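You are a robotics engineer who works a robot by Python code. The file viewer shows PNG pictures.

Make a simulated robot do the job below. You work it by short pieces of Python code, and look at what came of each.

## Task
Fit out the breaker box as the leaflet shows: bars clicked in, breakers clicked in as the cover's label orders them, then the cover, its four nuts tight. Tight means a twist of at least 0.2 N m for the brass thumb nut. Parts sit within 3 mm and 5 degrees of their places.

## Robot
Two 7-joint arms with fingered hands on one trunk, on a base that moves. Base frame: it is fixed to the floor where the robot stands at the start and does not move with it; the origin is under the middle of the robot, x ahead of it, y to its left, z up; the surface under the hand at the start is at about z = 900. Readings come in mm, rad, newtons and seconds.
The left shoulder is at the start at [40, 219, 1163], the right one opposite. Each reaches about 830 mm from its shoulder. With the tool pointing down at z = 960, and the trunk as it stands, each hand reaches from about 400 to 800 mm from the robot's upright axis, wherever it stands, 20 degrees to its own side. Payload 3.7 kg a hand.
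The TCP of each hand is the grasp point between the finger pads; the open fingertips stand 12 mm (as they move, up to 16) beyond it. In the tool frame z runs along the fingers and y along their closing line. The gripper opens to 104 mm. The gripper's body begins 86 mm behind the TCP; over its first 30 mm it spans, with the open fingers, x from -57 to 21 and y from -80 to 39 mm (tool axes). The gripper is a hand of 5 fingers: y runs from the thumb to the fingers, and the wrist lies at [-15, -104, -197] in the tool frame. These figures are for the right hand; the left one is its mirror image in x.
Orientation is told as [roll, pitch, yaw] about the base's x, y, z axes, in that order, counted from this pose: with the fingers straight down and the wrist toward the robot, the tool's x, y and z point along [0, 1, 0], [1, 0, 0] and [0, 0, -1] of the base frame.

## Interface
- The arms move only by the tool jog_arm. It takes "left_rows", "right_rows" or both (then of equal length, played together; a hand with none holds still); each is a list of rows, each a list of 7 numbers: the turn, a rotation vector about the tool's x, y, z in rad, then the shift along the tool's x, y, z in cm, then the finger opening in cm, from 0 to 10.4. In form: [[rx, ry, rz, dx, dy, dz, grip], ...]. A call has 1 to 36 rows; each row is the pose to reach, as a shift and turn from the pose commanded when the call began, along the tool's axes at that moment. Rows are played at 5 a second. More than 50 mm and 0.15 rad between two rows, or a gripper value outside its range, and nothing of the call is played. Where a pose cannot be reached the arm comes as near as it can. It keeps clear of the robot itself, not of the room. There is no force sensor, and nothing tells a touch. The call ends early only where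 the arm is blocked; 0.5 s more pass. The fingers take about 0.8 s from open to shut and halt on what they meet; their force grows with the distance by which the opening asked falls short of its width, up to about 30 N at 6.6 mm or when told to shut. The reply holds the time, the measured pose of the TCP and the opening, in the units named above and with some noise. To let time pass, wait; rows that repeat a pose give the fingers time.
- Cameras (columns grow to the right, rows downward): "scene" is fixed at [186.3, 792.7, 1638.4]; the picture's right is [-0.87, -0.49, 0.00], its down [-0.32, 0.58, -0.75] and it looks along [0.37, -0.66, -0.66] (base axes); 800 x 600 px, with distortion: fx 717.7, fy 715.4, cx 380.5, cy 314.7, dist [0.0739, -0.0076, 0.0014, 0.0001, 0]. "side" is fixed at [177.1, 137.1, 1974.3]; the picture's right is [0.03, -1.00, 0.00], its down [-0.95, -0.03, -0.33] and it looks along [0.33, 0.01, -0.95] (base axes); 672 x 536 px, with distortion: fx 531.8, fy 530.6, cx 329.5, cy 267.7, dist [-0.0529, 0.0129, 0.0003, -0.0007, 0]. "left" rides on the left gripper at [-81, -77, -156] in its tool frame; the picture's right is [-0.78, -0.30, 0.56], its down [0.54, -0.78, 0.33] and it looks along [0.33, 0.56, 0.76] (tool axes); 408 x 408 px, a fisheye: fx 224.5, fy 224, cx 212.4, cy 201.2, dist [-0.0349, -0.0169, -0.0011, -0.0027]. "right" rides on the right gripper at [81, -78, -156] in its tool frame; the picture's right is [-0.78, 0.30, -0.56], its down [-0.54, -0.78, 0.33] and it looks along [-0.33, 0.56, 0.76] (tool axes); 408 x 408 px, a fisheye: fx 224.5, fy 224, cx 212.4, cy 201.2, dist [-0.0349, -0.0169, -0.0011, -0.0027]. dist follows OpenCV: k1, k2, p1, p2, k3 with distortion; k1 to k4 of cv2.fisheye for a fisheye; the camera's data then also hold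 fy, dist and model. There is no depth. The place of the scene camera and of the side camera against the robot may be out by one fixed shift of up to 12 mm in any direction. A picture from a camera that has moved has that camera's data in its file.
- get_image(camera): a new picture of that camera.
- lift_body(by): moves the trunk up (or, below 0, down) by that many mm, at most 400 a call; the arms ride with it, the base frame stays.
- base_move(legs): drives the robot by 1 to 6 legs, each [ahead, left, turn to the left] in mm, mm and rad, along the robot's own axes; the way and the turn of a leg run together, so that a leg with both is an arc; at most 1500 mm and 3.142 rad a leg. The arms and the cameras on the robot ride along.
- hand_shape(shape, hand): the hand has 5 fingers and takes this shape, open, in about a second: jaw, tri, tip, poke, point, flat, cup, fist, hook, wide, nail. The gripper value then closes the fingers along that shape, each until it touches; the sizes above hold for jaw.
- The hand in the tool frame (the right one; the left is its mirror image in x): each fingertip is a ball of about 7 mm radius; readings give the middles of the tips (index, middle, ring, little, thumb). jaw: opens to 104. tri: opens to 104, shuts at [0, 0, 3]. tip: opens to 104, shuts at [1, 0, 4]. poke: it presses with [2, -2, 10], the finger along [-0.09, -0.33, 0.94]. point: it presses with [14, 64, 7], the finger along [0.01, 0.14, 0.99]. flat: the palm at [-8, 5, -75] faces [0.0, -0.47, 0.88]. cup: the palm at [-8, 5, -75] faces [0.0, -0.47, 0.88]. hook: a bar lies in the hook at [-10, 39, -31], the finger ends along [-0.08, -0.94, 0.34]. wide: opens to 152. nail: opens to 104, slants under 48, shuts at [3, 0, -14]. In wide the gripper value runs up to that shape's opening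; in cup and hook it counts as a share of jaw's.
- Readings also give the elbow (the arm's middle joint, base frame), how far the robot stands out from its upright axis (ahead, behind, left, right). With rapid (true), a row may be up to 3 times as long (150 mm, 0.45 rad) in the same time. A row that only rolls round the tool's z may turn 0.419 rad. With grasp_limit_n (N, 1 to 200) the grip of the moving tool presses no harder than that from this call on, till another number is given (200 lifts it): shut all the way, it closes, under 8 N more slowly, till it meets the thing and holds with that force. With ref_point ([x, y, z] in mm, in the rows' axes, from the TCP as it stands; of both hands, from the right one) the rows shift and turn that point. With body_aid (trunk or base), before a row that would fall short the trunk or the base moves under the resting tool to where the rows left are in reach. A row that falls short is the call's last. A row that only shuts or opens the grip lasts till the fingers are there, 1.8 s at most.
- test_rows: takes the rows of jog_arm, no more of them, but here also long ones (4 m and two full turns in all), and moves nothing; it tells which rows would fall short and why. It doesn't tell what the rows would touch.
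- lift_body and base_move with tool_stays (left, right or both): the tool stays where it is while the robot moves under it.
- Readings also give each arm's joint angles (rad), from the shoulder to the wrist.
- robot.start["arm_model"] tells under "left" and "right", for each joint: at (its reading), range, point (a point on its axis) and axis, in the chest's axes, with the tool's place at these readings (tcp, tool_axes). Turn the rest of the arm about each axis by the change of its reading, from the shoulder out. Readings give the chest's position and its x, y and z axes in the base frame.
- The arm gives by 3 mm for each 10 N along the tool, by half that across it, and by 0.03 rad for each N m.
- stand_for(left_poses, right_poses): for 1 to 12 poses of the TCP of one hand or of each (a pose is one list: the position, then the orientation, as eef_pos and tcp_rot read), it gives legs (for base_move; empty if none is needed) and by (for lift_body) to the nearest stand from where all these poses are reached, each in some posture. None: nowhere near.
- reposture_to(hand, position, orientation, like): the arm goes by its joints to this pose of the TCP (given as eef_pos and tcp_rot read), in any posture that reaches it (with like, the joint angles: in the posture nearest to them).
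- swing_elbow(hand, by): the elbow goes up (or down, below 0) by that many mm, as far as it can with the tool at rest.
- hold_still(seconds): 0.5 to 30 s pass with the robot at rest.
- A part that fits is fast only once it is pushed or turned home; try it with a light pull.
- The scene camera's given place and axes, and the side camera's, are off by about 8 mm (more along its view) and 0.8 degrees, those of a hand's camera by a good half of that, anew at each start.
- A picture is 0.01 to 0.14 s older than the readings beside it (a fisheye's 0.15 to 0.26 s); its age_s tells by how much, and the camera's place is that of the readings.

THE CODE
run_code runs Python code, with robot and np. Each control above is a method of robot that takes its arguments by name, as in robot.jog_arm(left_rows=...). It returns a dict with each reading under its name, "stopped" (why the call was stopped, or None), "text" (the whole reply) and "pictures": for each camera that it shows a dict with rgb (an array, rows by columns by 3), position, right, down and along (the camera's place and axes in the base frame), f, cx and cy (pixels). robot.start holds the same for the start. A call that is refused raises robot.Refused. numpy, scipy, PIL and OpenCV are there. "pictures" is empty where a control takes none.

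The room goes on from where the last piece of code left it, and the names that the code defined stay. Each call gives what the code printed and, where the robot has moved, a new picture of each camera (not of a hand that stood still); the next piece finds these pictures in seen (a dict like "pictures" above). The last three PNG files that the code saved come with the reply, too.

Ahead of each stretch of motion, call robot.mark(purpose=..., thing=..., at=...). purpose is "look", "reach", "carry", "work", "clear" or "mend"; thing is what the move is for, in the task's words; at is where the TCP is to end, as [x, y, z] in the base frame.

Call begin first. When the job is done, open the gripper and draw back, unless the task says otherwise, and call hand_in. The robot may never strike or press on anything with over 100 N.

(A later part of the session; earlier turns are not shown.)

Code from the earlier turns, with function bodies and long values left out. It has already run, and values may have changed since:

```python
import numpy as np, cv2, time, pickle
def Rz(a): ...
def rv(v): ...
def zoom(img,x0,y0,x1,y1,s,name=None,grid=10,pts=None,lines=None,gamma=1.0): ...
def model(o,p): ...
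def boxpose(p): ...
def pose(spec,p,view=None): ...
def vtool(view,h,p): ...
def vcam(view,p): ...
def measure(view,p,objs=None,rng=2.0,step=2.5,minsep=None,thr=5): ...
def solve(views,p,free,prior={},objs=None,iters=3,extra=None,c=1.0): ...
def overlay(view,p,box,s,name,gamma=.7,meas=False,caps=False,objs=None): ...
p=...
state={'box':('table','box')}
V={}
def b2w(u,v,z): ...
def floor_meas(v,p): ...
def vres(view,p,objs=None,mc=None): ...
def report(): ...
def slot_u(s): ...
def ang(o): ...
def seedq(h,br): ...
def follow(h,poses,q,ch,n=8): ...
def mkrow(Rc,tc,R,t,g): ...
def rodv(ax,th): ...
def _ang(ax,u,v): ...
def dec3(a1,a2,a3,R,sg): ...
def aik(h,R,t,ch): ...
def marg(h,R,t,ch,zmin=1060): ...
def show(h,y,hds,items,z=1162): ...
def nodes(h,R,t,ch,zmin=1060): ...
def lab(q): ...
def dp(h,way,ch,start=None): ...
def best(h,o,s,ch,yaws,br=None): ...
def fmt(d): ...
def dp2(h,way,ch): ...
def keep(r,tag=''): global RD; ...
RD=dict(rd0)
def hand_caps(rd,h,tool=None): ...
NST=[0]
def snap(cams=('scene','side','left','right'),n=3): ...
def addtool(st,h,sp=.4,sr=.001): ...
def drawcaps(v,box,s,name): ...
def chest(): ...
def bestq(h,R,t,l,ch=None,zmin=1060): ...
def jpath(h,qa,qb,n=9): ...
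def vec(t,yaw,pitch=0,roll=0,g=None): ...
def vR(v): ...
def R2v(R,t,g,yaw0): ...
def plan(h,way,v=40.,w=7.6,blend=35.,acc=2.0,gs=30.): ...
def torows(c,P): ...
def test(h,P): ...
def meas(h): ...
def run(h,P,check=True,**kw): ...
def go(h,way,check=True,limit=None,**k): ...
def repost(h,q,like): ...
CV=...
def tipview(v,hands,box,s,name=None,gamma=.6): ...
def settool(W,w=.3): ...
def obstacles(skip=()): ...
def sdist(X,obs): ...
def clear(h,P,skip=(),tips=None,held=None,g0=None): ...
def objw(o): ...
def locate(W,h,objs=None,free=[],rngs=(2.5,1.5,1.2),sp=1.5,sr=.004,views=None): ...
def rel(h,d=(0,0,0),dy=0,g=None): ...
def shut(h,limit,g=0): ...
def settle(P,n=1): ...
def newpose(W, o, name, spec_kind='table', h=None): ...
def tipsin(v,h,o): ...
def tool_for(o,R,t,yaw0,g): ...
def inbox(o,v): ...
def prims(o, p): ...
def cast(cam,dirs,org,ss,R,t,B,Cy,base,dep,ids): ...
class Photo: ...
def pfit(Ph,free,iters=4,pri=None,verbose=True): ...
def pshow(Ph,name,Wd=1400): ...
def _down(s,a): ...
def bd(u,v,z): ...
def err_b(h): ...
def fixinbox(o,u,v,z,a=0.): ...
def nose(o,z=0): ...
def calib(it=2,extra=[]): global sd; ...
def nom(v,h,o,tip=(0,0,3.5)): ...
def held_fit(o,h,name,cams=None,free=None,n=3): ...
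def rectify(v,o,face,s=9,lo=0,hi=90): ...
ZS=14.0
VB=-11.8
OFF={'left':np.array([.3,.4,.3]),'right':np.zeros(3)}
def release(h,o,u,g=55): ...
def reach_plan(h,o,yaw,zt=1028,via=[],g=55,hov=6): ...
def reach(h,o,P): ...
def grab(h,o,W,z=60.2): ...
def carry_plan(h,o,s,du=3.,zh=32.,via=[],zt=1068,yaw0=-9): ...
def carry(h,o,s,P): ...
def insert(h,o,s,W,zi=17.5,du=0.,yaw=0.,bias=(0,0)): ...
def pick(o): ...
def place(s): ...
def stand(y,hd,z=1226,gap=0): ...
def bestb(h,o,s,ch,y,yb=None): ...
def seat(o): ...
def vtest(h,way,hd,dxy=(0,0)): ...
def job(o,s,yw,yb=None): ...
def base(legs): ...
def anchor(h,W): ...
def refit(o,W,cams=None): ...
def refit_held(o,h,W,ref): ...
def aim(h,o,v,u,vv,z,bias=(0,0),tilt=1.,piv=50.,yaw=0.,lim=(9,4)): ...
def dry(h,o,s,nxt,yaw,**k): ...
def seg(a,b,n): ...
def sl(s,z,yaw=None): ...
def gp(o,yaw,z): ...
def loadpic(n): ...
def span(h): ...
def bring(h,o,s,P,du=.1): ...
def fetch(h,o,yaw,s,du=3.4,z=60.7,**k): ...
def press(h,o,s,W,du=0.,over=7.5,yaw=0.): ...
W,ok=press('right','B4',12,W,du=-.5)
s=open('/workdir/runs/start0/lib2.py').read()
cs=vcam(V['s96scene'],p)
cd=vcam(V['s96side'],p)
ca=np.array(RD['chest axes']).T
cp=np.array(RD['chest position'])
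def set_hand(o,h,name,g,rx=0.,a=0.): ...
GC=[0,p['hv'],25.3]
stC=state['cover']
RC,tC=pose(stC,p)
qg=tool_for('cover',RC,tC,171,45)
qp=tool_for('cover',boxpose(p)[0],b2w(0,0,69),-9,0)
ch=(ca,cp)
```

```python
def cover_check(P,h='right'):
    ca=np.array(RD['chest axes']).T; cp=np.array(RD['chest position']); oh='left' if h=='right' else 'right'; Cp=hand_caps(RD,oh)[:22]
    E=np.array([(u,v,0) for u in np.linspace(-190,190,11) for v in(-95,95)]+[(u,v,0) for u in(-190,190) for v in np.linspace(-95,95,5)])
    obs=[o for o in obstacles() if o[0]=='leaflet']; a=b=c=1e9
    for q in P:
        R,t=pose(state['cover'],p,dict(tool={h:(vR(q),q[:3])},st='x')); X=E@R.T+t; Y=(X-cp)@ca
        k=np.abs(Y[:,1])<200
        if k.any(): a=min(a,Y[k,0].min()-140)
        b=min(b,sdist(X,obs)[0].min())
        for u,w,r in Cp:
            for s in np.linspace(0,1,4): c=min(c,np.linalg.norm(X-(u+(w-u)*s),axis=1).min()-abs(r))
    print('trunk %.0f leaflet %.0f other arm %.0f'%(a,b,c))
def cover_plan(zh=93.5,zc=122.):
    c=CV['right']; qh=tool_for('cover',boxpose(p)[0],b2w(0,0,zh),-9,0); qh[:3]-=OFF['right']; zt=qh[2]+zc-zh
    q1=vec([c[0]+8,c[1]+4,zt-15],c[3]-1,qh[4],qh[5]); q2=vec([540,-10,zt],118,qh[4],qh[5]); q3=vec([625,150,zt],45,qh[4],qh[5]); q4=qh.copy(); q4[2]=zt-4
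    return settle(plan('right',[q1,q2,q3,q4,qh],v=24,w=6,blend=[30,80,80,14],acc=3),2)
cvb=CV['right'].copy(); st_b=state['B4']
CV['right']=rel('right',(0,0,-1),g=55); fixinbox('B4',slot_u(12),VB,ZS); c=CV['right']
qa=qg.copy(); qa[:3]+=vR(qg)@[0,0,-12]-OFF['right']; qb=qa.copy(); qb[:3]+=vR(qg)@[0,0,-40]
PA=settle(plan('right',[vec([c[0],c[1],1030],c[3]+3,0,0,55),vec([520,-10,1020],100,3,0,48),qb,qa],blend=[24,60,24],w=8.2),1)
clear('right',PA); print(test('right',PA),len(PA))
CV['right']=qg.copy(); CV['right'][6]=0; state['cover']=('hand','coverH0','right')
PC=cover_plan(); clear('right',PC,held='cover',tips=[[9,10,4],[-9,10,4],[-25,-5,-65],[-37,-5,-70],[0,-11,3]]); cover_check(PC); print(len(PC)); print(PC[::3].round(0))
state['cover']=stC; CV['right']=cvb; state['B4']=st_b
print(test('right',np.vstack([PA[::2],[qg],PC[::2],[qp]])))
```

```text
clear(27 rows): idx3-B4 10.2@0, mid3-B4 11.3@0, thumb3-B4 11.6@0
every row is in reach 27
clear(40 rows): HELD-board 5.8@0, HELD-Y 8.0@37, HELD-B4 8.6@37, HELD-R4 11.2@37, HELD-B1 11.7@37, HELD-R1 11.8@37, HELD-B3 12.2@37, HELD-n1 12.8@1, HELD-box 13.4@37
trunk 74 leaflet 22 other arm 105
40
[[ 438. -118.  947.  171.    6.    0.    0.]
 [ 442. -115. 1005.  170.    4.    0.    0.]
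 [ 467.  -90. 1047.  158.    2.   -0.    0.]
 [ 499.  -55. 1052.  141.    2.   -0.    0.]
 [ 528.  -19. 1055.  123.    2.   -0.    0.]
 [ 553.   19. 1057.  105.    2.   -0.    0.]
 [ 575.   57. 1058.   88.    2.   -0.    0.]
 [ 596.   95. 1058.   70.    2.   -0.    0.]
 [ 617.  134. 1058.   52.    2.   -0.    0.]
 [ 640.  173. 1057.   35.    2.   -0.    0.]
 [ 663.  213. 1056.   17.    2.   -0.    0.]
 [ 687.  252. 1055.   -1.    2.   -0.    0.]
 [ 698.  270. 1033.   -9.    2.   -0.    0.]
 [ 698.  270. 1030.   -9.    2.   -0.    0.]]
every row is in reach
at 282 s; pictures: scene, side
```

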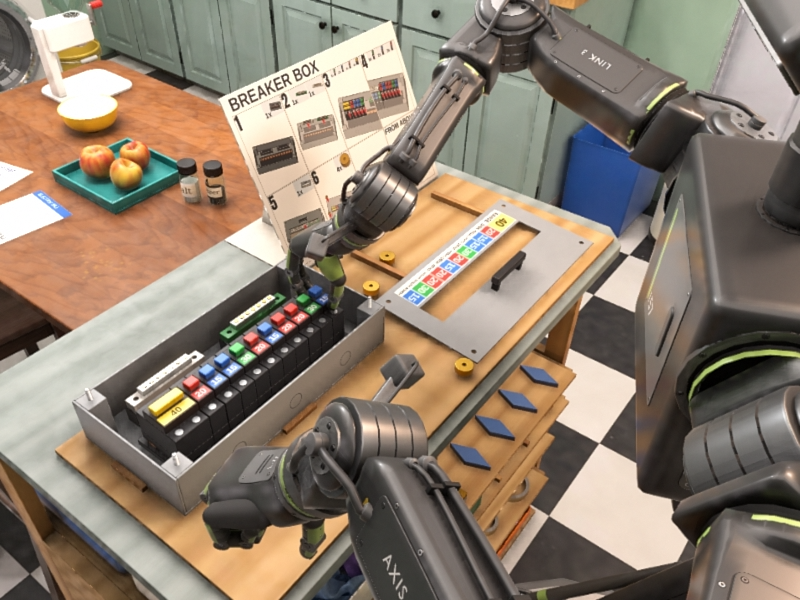

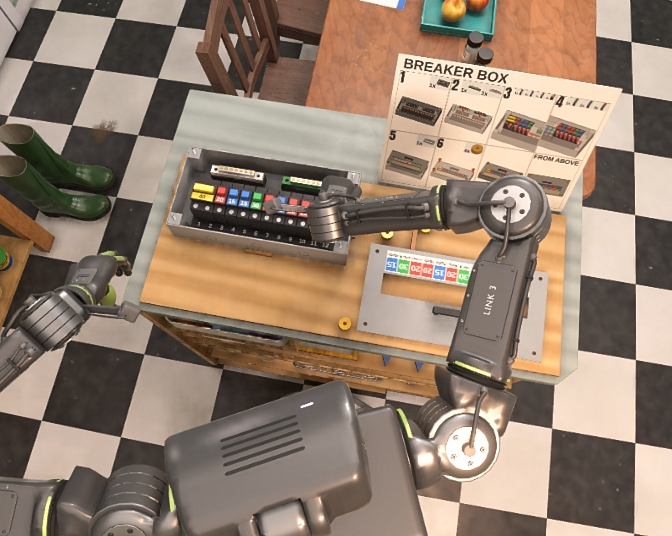

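```python
release('right','B4',slot_u(12)); seat('B4'); p['B4F.z']=14.3
robot.mark(purpose='reach',thing='cover',at=[float(x) for x in qg[:3].round()])
run('right',PA); print(RD['right_fingertips'],RD['right_joint angles'],RD['right_elbow'])
W=snap(('scene','side','left','right'),4); settool(W); a=locate(W,'right'); WBOX=W
print(nom(W['right'],'right','cover')[:2],GC)
for o in('Y','R1','B2','B3','G1','R3','B1','R2','R4','G2','B4'): print(o,end=' '); refit(o,W,('scene','side'))
overlay(W['right'],p,(60,100,340,380),3.5,'a.png'); zoom(W['side']['rgb'],160,140,370,270,6,'b.png',gamma=.8)
```

```text
t 283.5 right 1 rows; cmd [635.7 137.2 986.8 -10.   -0.    0.7  55. ] err [-0.37  0.92 -0.25  0.15  0.23 -0.23] grip 56.1 trunk 1231.5
["right joints allow a turn about the tool's z of: [1.745, -1.047]"]
t 290.0 right 27 rows; cmd [ 434.8 -117.5  954.   171.     6.6    0.1   45. ] err [ 1.09 -0.4  -0.35  0.13 -0.06  0.05] grip 45.8 trunk 1230.8
["right joints allow a turn about the tool's z of: [2.269, -1.571]"]
[[8.7, 30.3, 4.2], [-9.2, 30.2, 4.6], [-24.7, -6.9, -54.9], [-36.0, -8.7, -62.1], [0.0, -31.2, 2.8]] [1.864, 1.414, -2.142, 2.087, 1.93, -1.58, -2.128] [327.9, -329.0, 1241.6]
s97
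N 486 e 0.46 actual-cmd [ 1.21 -0.26 -0.35  0.28  0.03  0.22] actual-read [0.12 0.14 0.01 0.15 0.09 0.16] sd [0.07 0.16 0.11]
(array([-0.27, 30.82, 36.64]), np.float64(0.282984966122592)) [0, np.float64(30.39746942083078), 25.3]
Y pfit it 6 last 0.08 [('scene', 3719, 15.7), ('side', 1483, 11.8)] x=-126.82(0.09) y=-10.82(0.08) z=14.47(0.06) a=-1.24(0.06) rx=0.50(0.07) ry=0.04(0.08)
R1 pfit it 6 last 0.10 [('scene', 1980, 15.1), ('side', 936, 12.0)] x=-88.73(0.16) y=-11.04(0.14) z=14.19(0.09) a=-0.51(0.10) rx=0.41(0.13) ry=0.13(0.15)
B2 pfit it 6 last 0.07 [('scene', 1926, 14.1), ('side', 931, 11.6)] x=-63.27(0.13) y=-10.94(0.11) z=14.10(0.08) a=0.39(0.09) rx=0.40(0.11) ry=0.13(0.12)
B3 pfit it 6 last 0.10 [('scene', 1853, 14.0), ('side', 937, 10.3)] x=-38.50(0.15) y=-11.21(0.10) z=14.24(0.08) a=0.49(0.09) rx=0.30(0.10) ry=0.69(0.15)
G1 pfit it 6 last 0.04 [('scene', 1791, 13.8), ('side', 937, 10.6)] x=-13.09(0.16) y=-10.91(0.11) z=14.30(0.08) a=-0.04(0.11) rx=0.54(0.10) ry=0.65(0.15)
R3 pfit it 2 last 0.03 [('scene', 1747, 12.8), ('side', 935, 10.9)] x=12.64(0.14) y=-11.08(0.11) z=14.48(0.08) a=0.01(0.10) rx=0.50(0.09) ry=0.26(0.14)
B1 pfit it 2 last 0.03 [('scene', 1697, 12.0), ('side', 938, 10.2)] x=38.31(0.15) y=-10.95(0.11) z=14.45(0.08) a=-0.23(0.11) rx=0.66(0.10) ry=-0.01(0.15)
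R2 pfit it 4 last 0.04 [('scene', 1637, 11.2), ('side', 938, 10.2)] x=63.41(0.16) y=-11.01(0.11) z=14.47(0.08) a=-0.50(0.10) rx=0.55(0.10) ry=0.25(0.15)
R4 pfit it 3 last 0.03 [('scene', 1608, 10.7), ('side', 936, 9.3)] x=88.79(0.16) y=-10.80(0.11) z=14.41(0.08) a=0.20(0.11) rx=0.71(0.10) ry=0.28(0.15)
G2 pfit it 2 last 0.03 [('scene', 1577, 9.7), ('side', 921, 11.4)] x=114.30(0.16) y=-11.06(0.10) z=14.62(0.08) a=0.52(0.10) rx=0.68(0.10) ry=0.13(0.15)
B4 pfit it 6 last 0.08 [('scene', 1510, 9.9), ('side', 968, 10.3)] x=139.73(0.14) y=-11.34(0.11) z=14.55(0.08) a=-0.21(0.11) rx=0.29(0.11) ry=0.13(0.14)
at 290 s; pictures: scene, right, side, a.png, b.png
```

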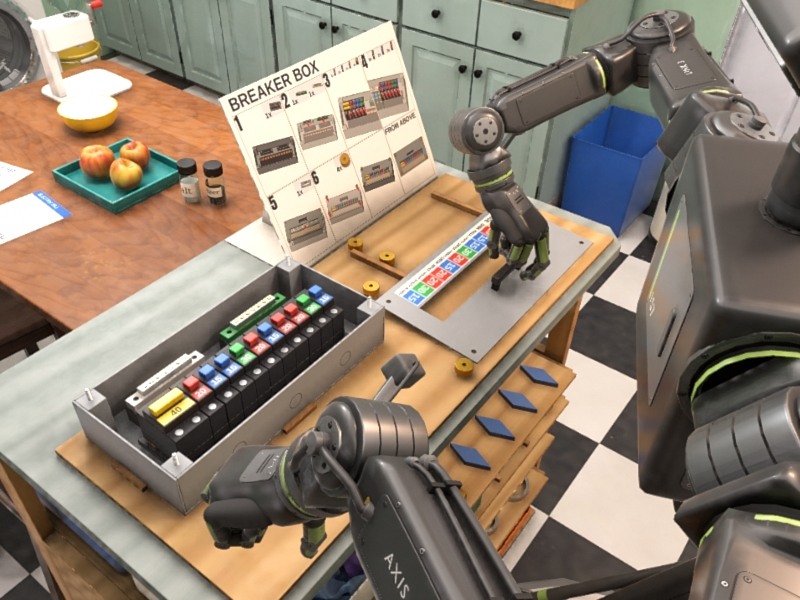

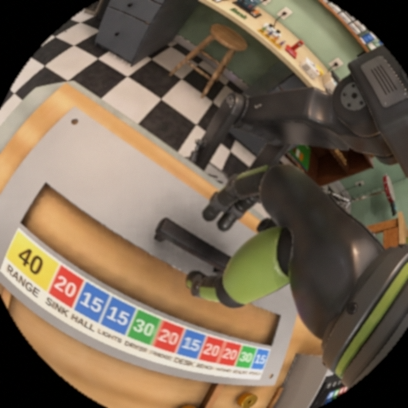

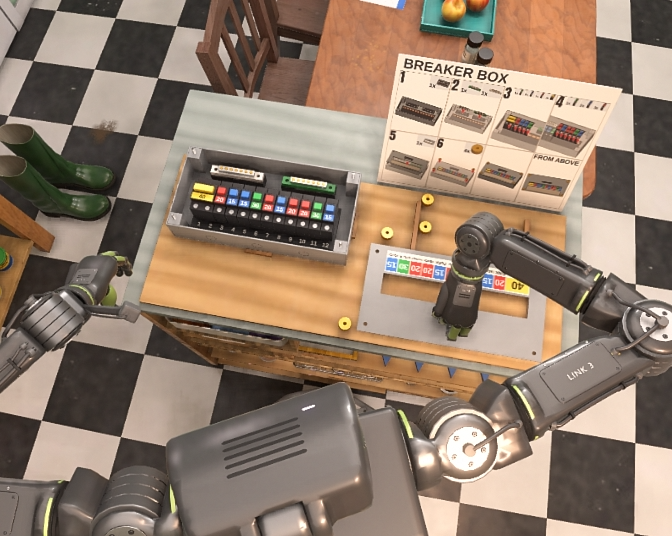

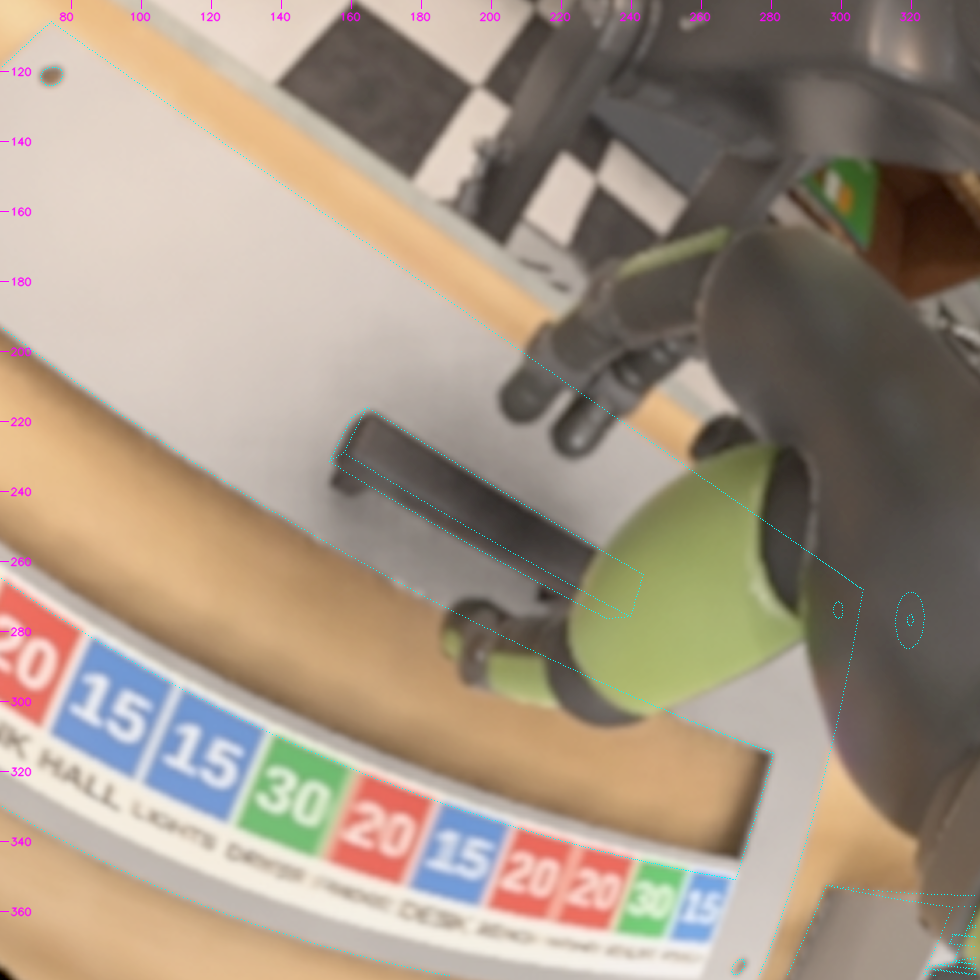

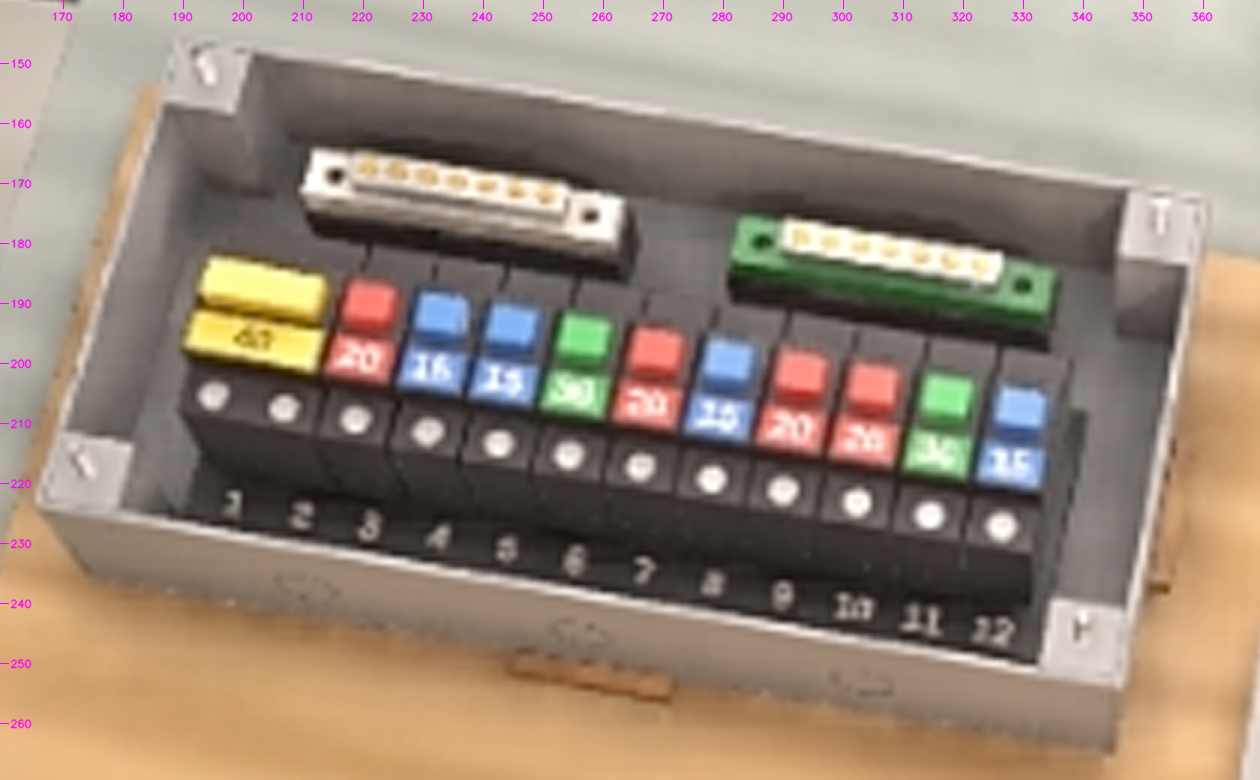

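```python
b0=[p['box.x'],p['box.y'],p['box.a']]
def boxfit(W,cams=('scene','side'),objs=('box',)):
    vs=[W[c] for c in cams]
    for it in range(3):
        for v in vs: measure(v,p,objs=list(objs),rng=1.5)
        sd,N,e=solve(vs,p,['box.x','box.y','box.a'],objs=list(objs),iters=2)
    d=boxpose(p)[0].T@[p['box.x']-b0[0],p['box.y']-b0[1],0]; print(cams,N,round(e,2),'du dv',d[:2].round(2),'da',round(np.degrees(p['box.a']-b0[2]),3))
for Wx,nm in((W,'now'),({c:V['s40'+c] for c in('scene','side')},'s40'),({c:V['s49'+c] for c in('scene','side')},'s49'),({c:V['s79'+c] for c in('scene','side')},'s79')):
    print(nm)
    for cams in(('scene','side'),('scene',),('side',)):
        p['box.x'],p['box.y'],p['box.a']=b0; boxfit(Wx,cams)
p['box.x'],p['box.y'],p['box.a']=b0
```

```text
now
('scene', 'side') 422 0.48 du dv [0.27 0.84] da -0.027
('scene',) 273 0.51 du dv [0.29 0.96] da -0.028
('side',) 148 0.42 du dv [0.2  0.62] da -0.032
s40
('scene', 'side') 641 0.45 du dv [0.21 0.13] da 0.016
('scene',) 410 0.48 du dv [0.23 0.22] da -0.004
('side',) 230 0.37 du dv [ 0.21 -0.05] da 0.048
s49
('scene', 'side') 604 0.45 du dv [0.27 0.05] da -0.018
('scene',) 389 0.46 du dv [0.28 0.12] da -0.032
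('side',) 213 0.38 du dv [ 0.28 -0.1 ] da 0.013
s79
('scene', 'side') 492 0.46 du dv [0.36 0.65] da -0.025
('scene',) 309 0.45 du dv [0.37 0.75] da -0.04
('side',) 184 0.45 du dv [0.44 0.46] da 0.013
at 290 s; pictures: none, as the robot has not moved
```

```python
d=Rz(b0[2])@[.15,.8,0]; p['box.x']=b0[0]+d[0]; p['box.y']=b0[1]+d[1]; p['box.a']=b0[2]+np.radians(-.025)
for o in('Y','R1','B2','B3','G1','R3','B1','R2','R4','G2','B4'): p[o+'F.y']-=.8; p[o+'F.x']-=.15
x,dy,Rb=nom(W['right'],'right','cover'); q=rel('right',Rb@(np.array(GC)-x),dy=-dy); q[6]=34
run('right',plan('right',[q],v=7),check=False); shut('right',200)
print(span('right'))
W=snap(('scene','side','right'),3); settool(W); a=locate(W,'right'); print(nom(W['right'],'right','cover')[:2])
overlay(W['right'],p,(120,170,280,320),6,'a.png'); overlay(W['scene'],p,(470,215,570,315),9,'b.png',objs=['cover'])
```

```text
t 291.1 right 4 rows; cmd [ 436.2 -117.5  942.7  170.7    6.6    0.1   34. ] err [ 0.64 -0.23 -0.18 -0.22 -0.23  0.11] grip 31.5 trunk 1230.8
["right joints allow a turn about the tool's z of: [2.269, -1.745]"]
t 292.8 right 1 rows; cmd [ 436.2 -117.5  942.7  170.7    6.6    0.1    0. ] err [ 0.04 -1.83 -1.08 -0.16 -0.23  0.11] grip 8.4 trunk 1230.8
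["right joints allow a turn about the tool's z of: [2.269, -1.745]"]
[[3.5, 10.5, 3.8], [-9.9, 11.1, 3.0], [-25.5, -8.6, -60.7], [-36.2, -8.0, -67.2], [0.1, -11.9, 2.8]]
22.700000000000003
s98
N 468 e 0.47 actual-cmd [ 2.02  0.29 -0.73  0.07 -0.08  0.29] actual-read [1.98 2.12 0.35 0.23 0.16 0.19] sd [0.06 0.15 0.12]
(array([ 0.67, 29.72, 24.86]), np.float64(-0.2115094251980175))
at 293 s; pictures: scene, right, side, a.png, b.png
```

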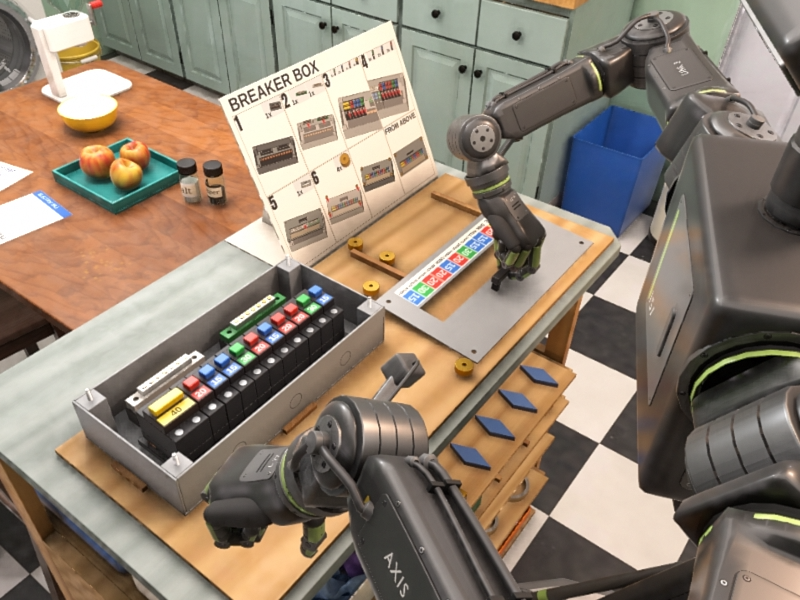

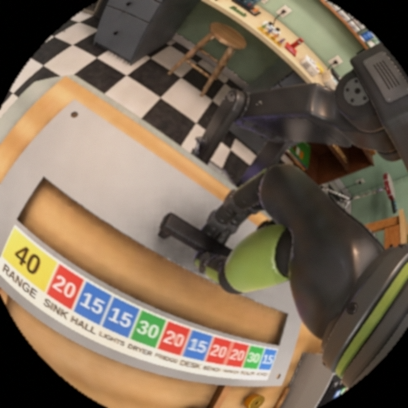

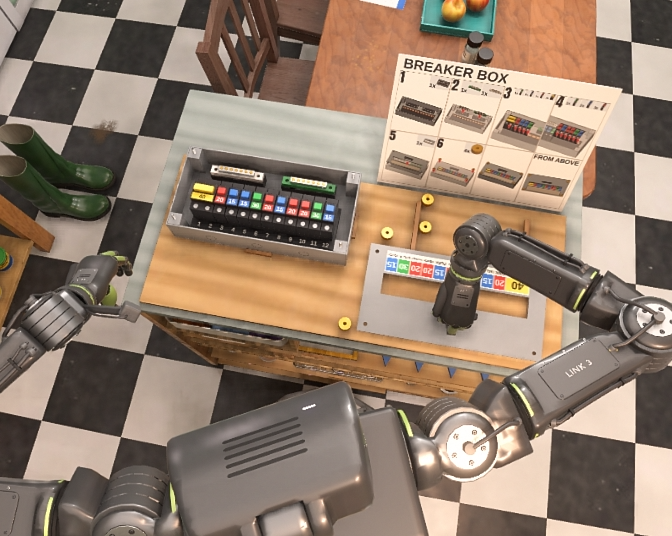

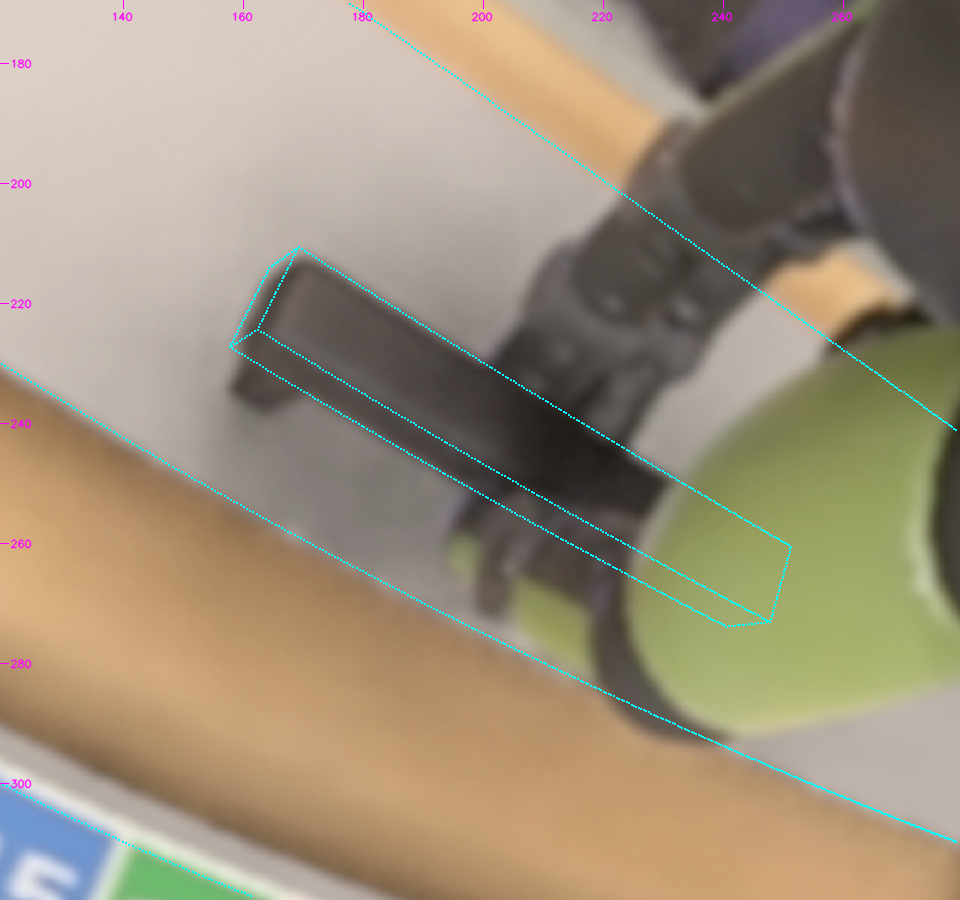

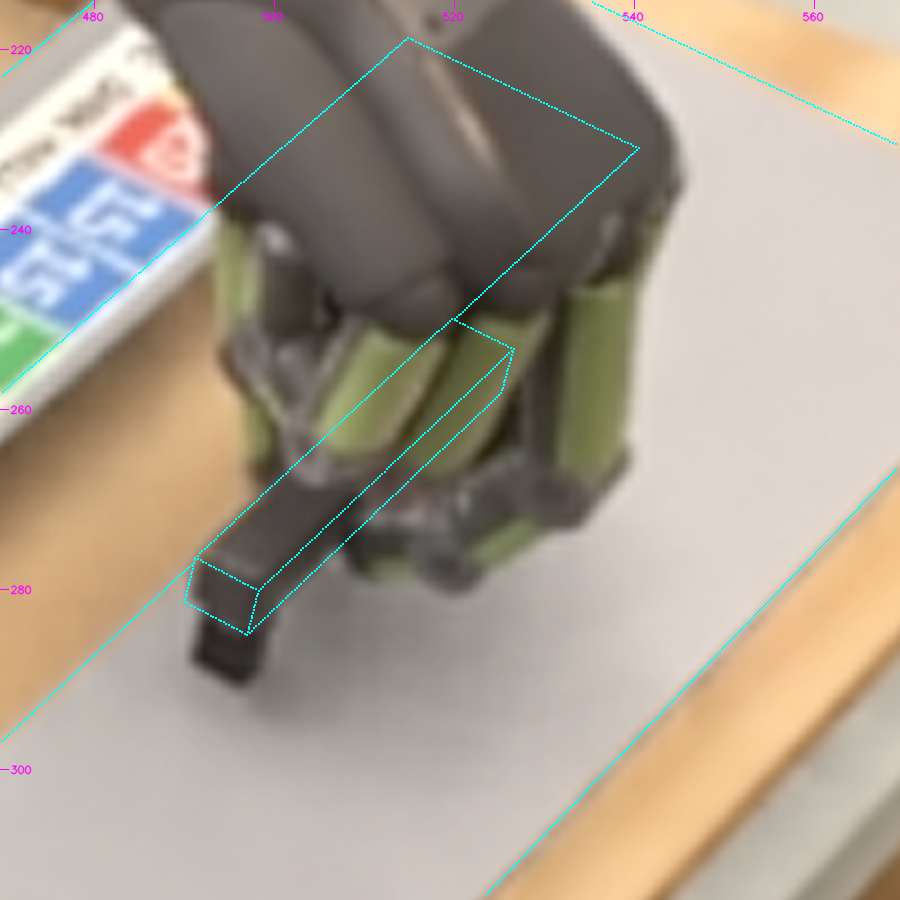

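```python
robot.mark(purpose='carry',thing='cover',at=[float(x) for x in qp[:3].round()])
q=rel('right',(0,0,25)); q[4]=4.5
state['cover']=set_hand('cover','right','coverH0',[.67,29.7,24.9],rx=2.,a=.2)
run('right',settle(plan('right',[q],v=6),2),check=False); print(RD['right_fingertips'],span('right'))
W=snap(('scene','side','right'),3); settool(W)
overlay(W['right'],p,(0,60,320,408),3,'a.png',objs=['cover']); overlay(W['scene'],p,(370,170,620,380),4,'b.png',objs=['cover'])
```

```text
t 294.8 right 9 rows; cmd [ 436.2 -117.5  967.7  170.7    4.5    0.1    0. ] err [ 0.04  0.37 -0.88 -0.1  -0.32  0.11] grip 7.8 trunk 1232.6
["right joints allow a turn about the tool's z of: [2.269, -1.571]"]
[[4.7, 10.0, 3.5], [-8.0, 10.9, 3.4], [-25.1, -4.3, -66.5], [-37.6, -5.1, -69.5], [0.1, -11.9, 2.8]] 22.35
s99
at 295 s; pictures: scene, right, side, a.png, b.png
```

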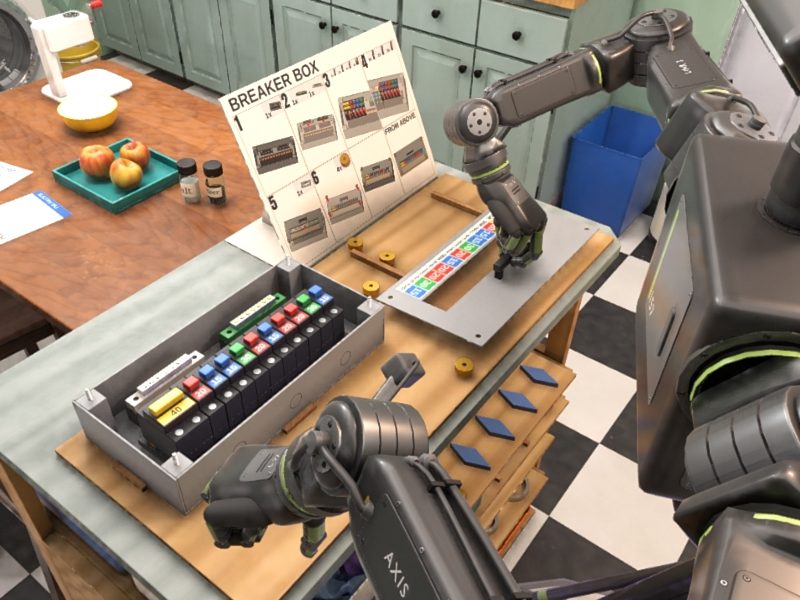

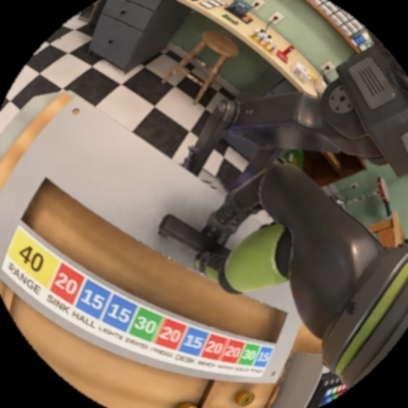

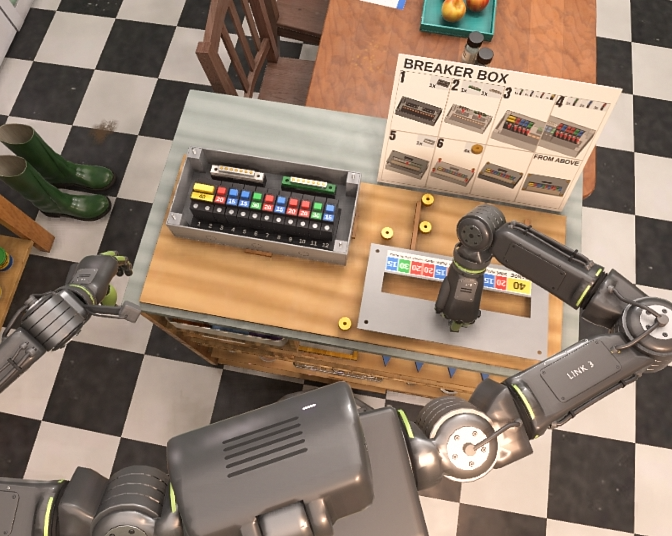

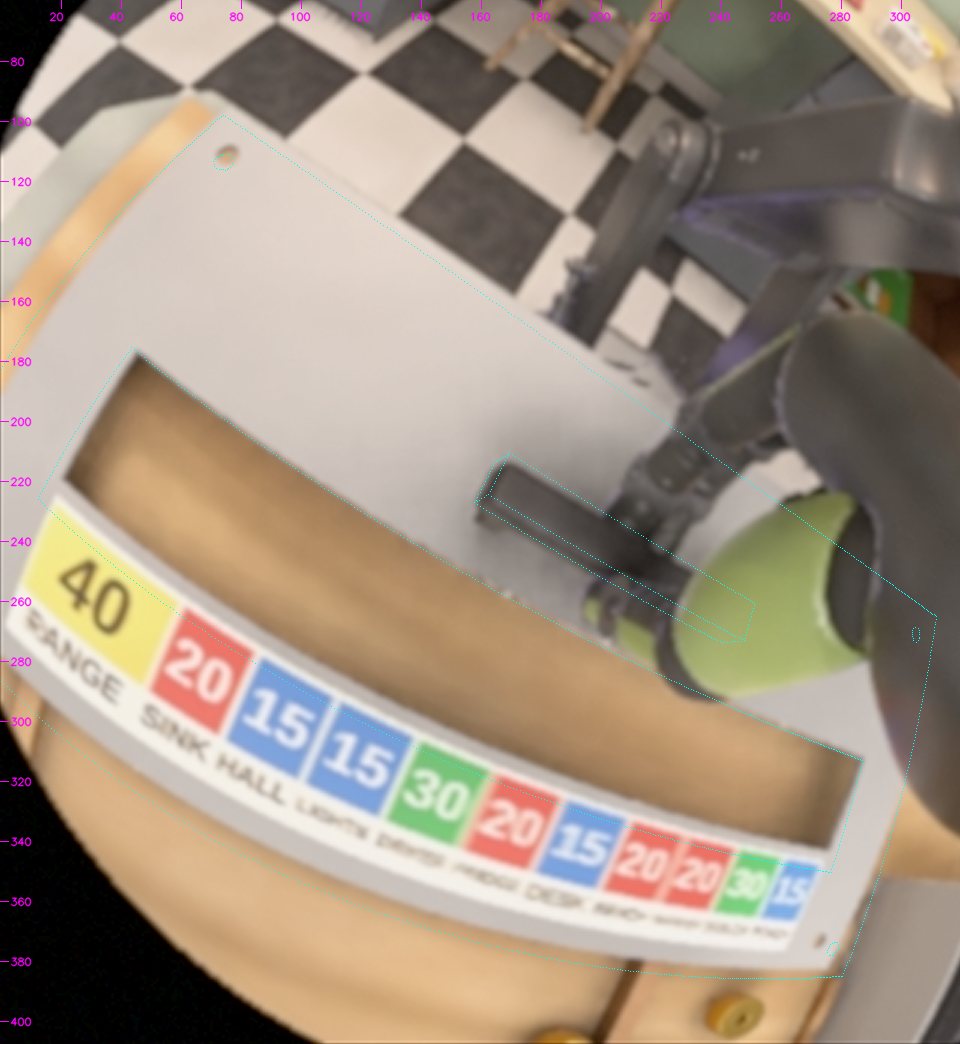

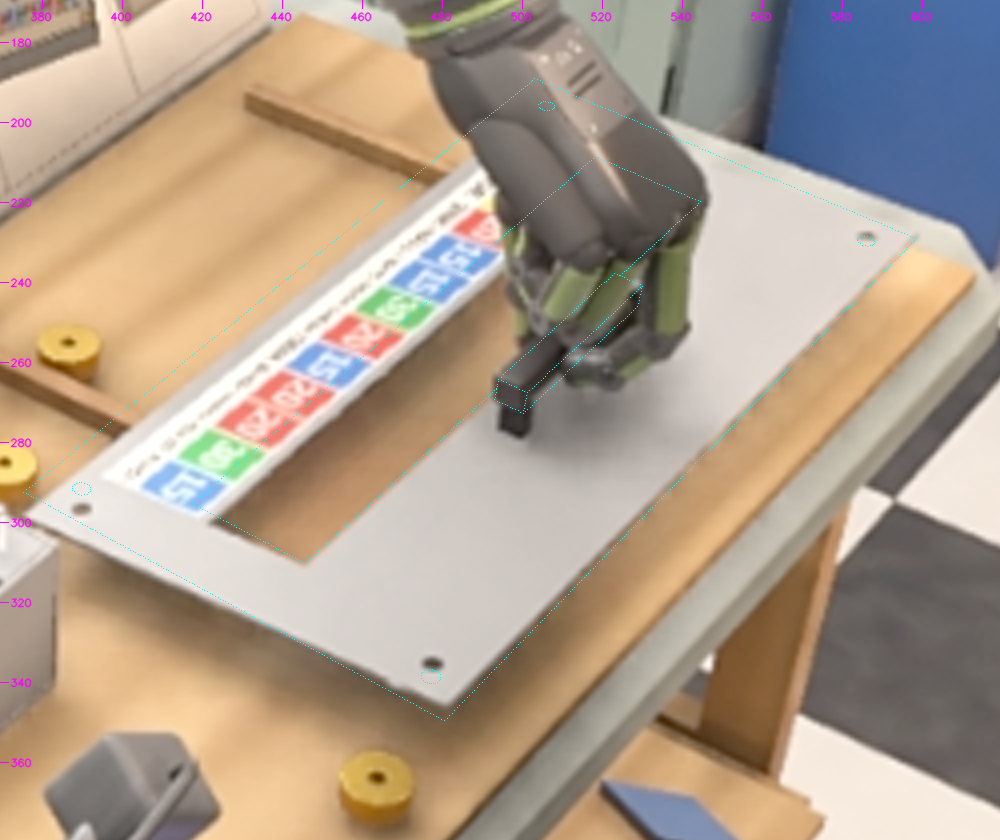

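```python
def cover_fit(W,h='right',rngs=(6,4,2.5,1.5,1.5),loc=True,init=None):
    ks=newpose(W,'cover','coverH%d'%NST[0],'hand',h); n=state['cover'][1]
    if init is not None:
        for k in('x','y','z','a','rx','ry'): p[n+'.'+k]=p[init+'.'+k]
    if loc: locate(W,h,objs=[k for k in state if k!='cover'])
    kt=['%s.%s.%s'%(W[h]['st'],h,k) for k in('x','y','z','rx','ry','rz')]
    vs=list(W.values())
    for r in rngs:
        for v in vs: measure(v,p,objs=['cover'],rng=r)
        sd,N,e=solve(vs,p,ks,objs=['cover'],iters=3,c=2. if r>2 else 1.)
    print('cover fit N',N,round(e,2),{c:len(W[c]['M'].get('cover',{}).get('i',[])) for c in W},'in hand',np.round([p[k] for k in ks[:3]],2),np.degrees([p[k] for k in ks[3:]]).round(2),ks[3:])
    R,t=pose(state['cover'],p,W[h]); print('corners z',[round((t+R@[a*190,b*95,0])[2]-p['z0'],1) for a in(-1,1) for b in(-1,1)])
    return ks
set_hand('cover','right','coverHi',[.67,29.7,24.9],rx=7.,a=.2)
ks=cover_fit(W,init='coverHi')
overlay(W['right'],p,(0,60,320,408),3,'a.png',objs=['cover']); overlay(W['scene'],p,(370,170,620,380),4,'b.png',objs=['cover'])
Rt,tt=vtool(W['right'],'right',p); Rb,tb=pose(state['cover'],p,W['right']); print([ (Rb.T@(tt+Rt@np.array(t)-tb)).round(1) for t in np.array(RD['right_fingertips'])[[0,1,4]]])
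```

```text
N 21 e 0.61 actual-cmd [ 0.79  0.27 -0.92 -0.09 -0.29  0.19] actual-read [ 0.74 -0.1  -0.04  0.01  0.03  0.08] sd [0.87 1.12 1.1 ]
cover fit N 883 0.53 {'scene': 242, 'side': 189, 'right': 438} in hand [  0.12 -26.61 -32.26] [ 0.1   8.09 -0.71] ['coverH99.a', 'coverH99.rx', 'coverH99.ry']
corners z [np.float64(21.2), np.float64(34.0), np.float64(23.8), np.float64(36.6)]
[array([-4.4, 40.3, 23.4]), array([ 8.3, 41.2, 23.2]), array([ 0.2, 18.7, 27.1])]
at 295 s; pictures: a.png, b.png
```

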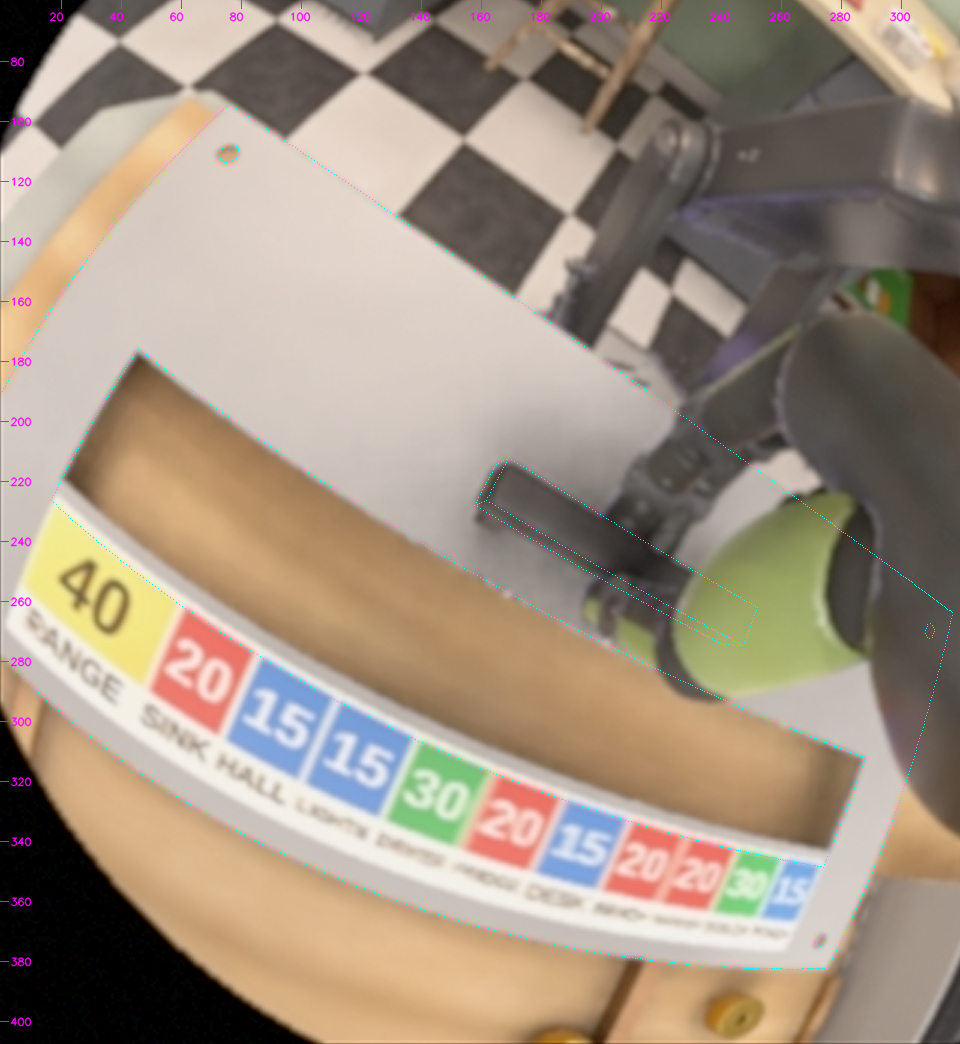

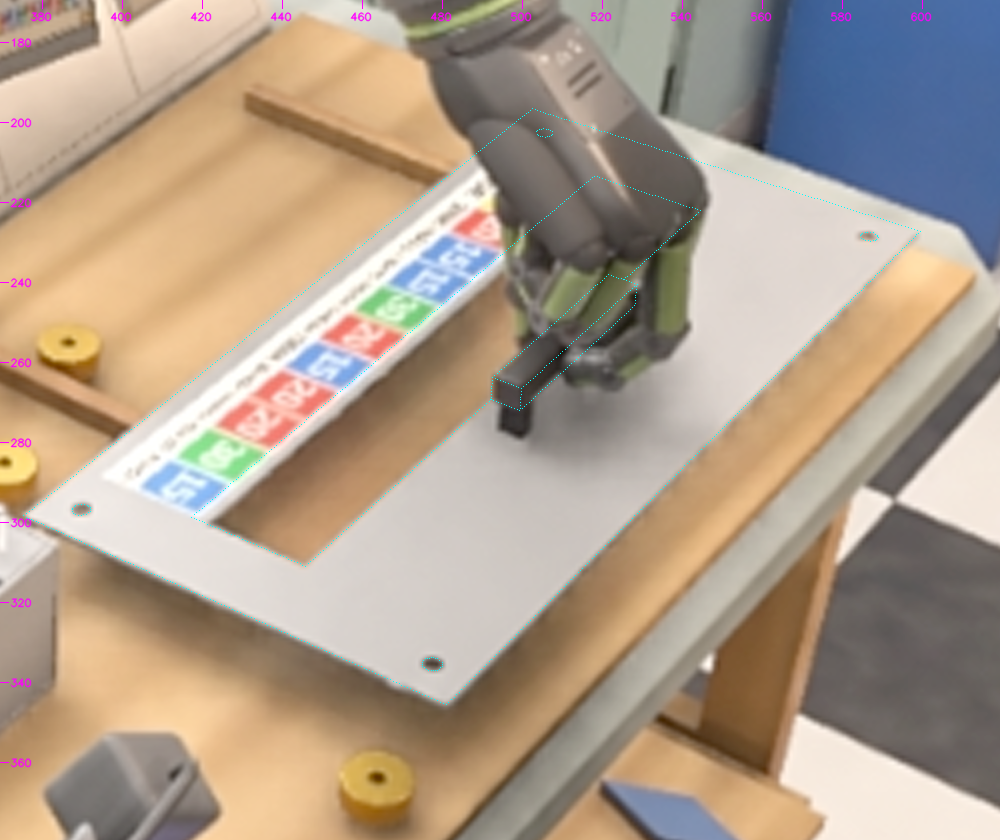

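```python
p['w0']=-36.
for it in range(3):
    for v in W.values(): measure(v,p,objs=['cover'],rng=2)
    sd,N,e=solve(list(W.values()),p,ks+['w0','w1','wl'],objs=['cover'],iters=2)
print(N,e,p['w0'],p['w1'],p['wl'],np.degrees([p[k] for k in ks[3:]]).round(2))
def cover_plan(zh=106,zc=134.):
    c=CV['right']; qh=tool_for('cover',boxpose(p)[0],b2w(0,0,zh),-9,0); qh[:3]-=OFF['right']; zt=qh[2]+zc-zh
    q1=vec([c[0]+8,c[1]+4,zt-15],c[3]-1,qh[4],qh[5]); q2=vec([520,0,zt],118,qh[4],qh[5]); q3=vec([608,160,zt],45,qh[4],qh[5]); q4=qh.copy(); q4[2]=zt-4
    return settle(plan('right',[q1,q2,q3,q4,qh],v=27,w=6.7,blend=[30,80,80,14],acc=3),2)
PC=cover_plan(); clear('right',PC,held='cover'); cover_check(PC); print(len(PC),test('right',PC)); print(PC[::3].round(0))
```

```text
885 0.43042226608824685 -34.3047235784694 10.251989331901363 305.86031765908064 [ 0.14  8.06 -0.68]
clear(36 rows): 
trunk 59 leaflet 43 other arm 96
36 every row is in reach
[[ 437. -117.  973.  171.    5.    0.    0.]
 [ 443. -113. 1037.  169.    7.    1.    0.]
 [ 472.  -72. 1060.  151.    8.    1.    0.]
 [ 500.  -29. 1065.  131.    8.    1.    0.]
 [ 527.   14. 1068.  112.    8.    1.    0.]
 [ 551.   57. 1070.   92.    8.    1.    0.]
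 [ 575.  100. 1070.   72.    8.    1.    0.]
 [ 601.  142. 1069.   53.    8.    1.    0.]
 [ 629.  183. 1069.   33.    8.    1.    0.]
 [ 661.  224. 1067.   14.    8.    1.    0.]
 [ 693.  262. 1065.   -6.    8.    1.    0.]
 [ 699.  270. 1042.   -9.    8.    1.    0.]]
at 295 s; pictures: scene, side
```

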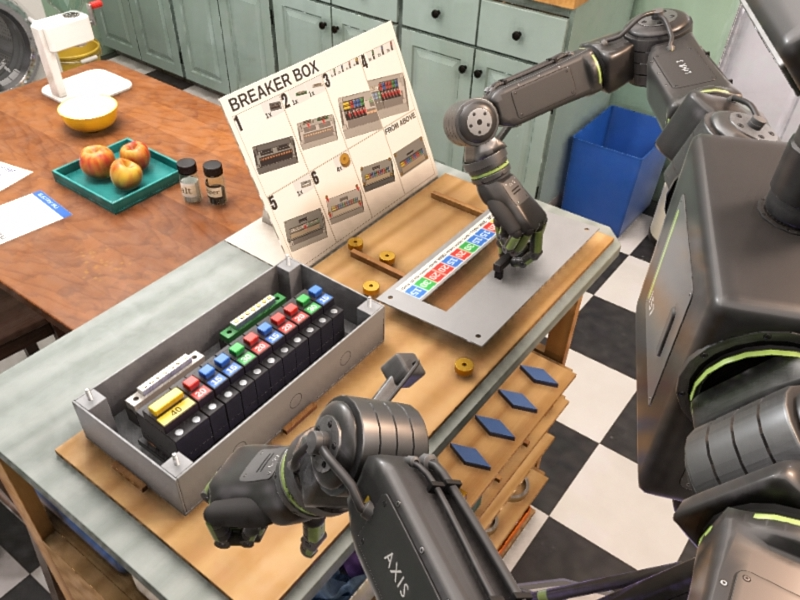

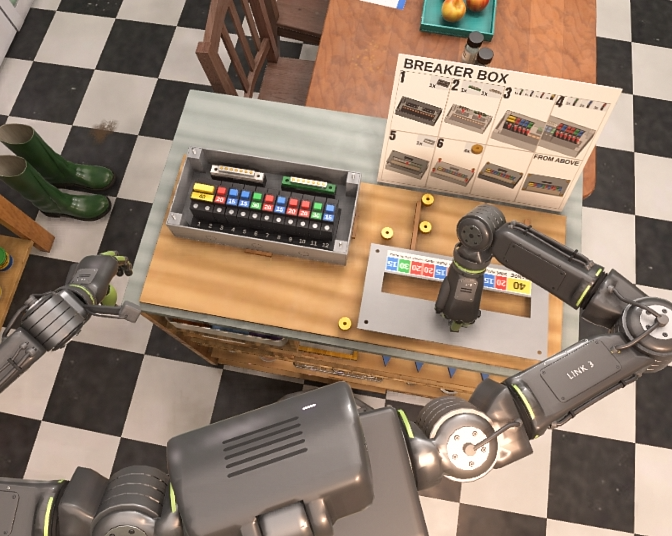

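```python
run('right',PC); print(RD['right_fingertips'],span('right'),RD['right_joint angles'])
W=snap(('scene','side','left','right'),3); settool(W); assert 18<span('right')<27
ks=cover_fit(W); inbox('cover',W['right'])
overlay(W['right'],p,(0,60,340,408),3,'a.png'); overlay(W['scene'],p,(50,220,400,520),3.5,'b.png')
```

```text
t 303.2 right 36 rows; cmd [ 698.8  269.7 1041.6   -9.2    8.1    0.7    0. ] err [ 0.06 -1.1  -0.88  0.08 -0.21 -0.04] grip 6.7 trunk 1232.0
["right joints allow a turn about the tool's z of: [0.873, -1.92]"]
[[8.0, 10.4, 3.6], [-9.7, 13.0, 3.6], [-25.1, -4.3, -66.5], [-37.6, -5.1, -69.5], [-3.0, -11.3, 2.0]] 23.0 [1.874, 0.147, -2.03, 1.21, 1.484, -1.223, 1.503]
s100
N 244 e 0.76 actual-cmd [-0.11 -0.   -0.3  -0.01 -0.16 -0.13] actual-read [-0.17  1.1   0.58 -0.09  0.05 -0.09] sd [0.2  0.21 0.34]
cover fit N 826 0.9 {'scene': 255, 'side': 99, 'left': 140, 'right': 324} in hand [  0.19 -25.52 -35.98] [ 3.33  8.3  -1.8 ] ['coverH100.a', 'coverH100.rx', 'coverH100.ry']
corners z [np.float64(98.1), np.float64(99.6), np.float64(103.4), np.float64(104.9)]
cover in box: uvz [  0.36  -0.64 101.5 ] rot [ 0.45 -0.8   3.24]
at 303 s; pictures: scene, right, side, a.png, b.png
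```

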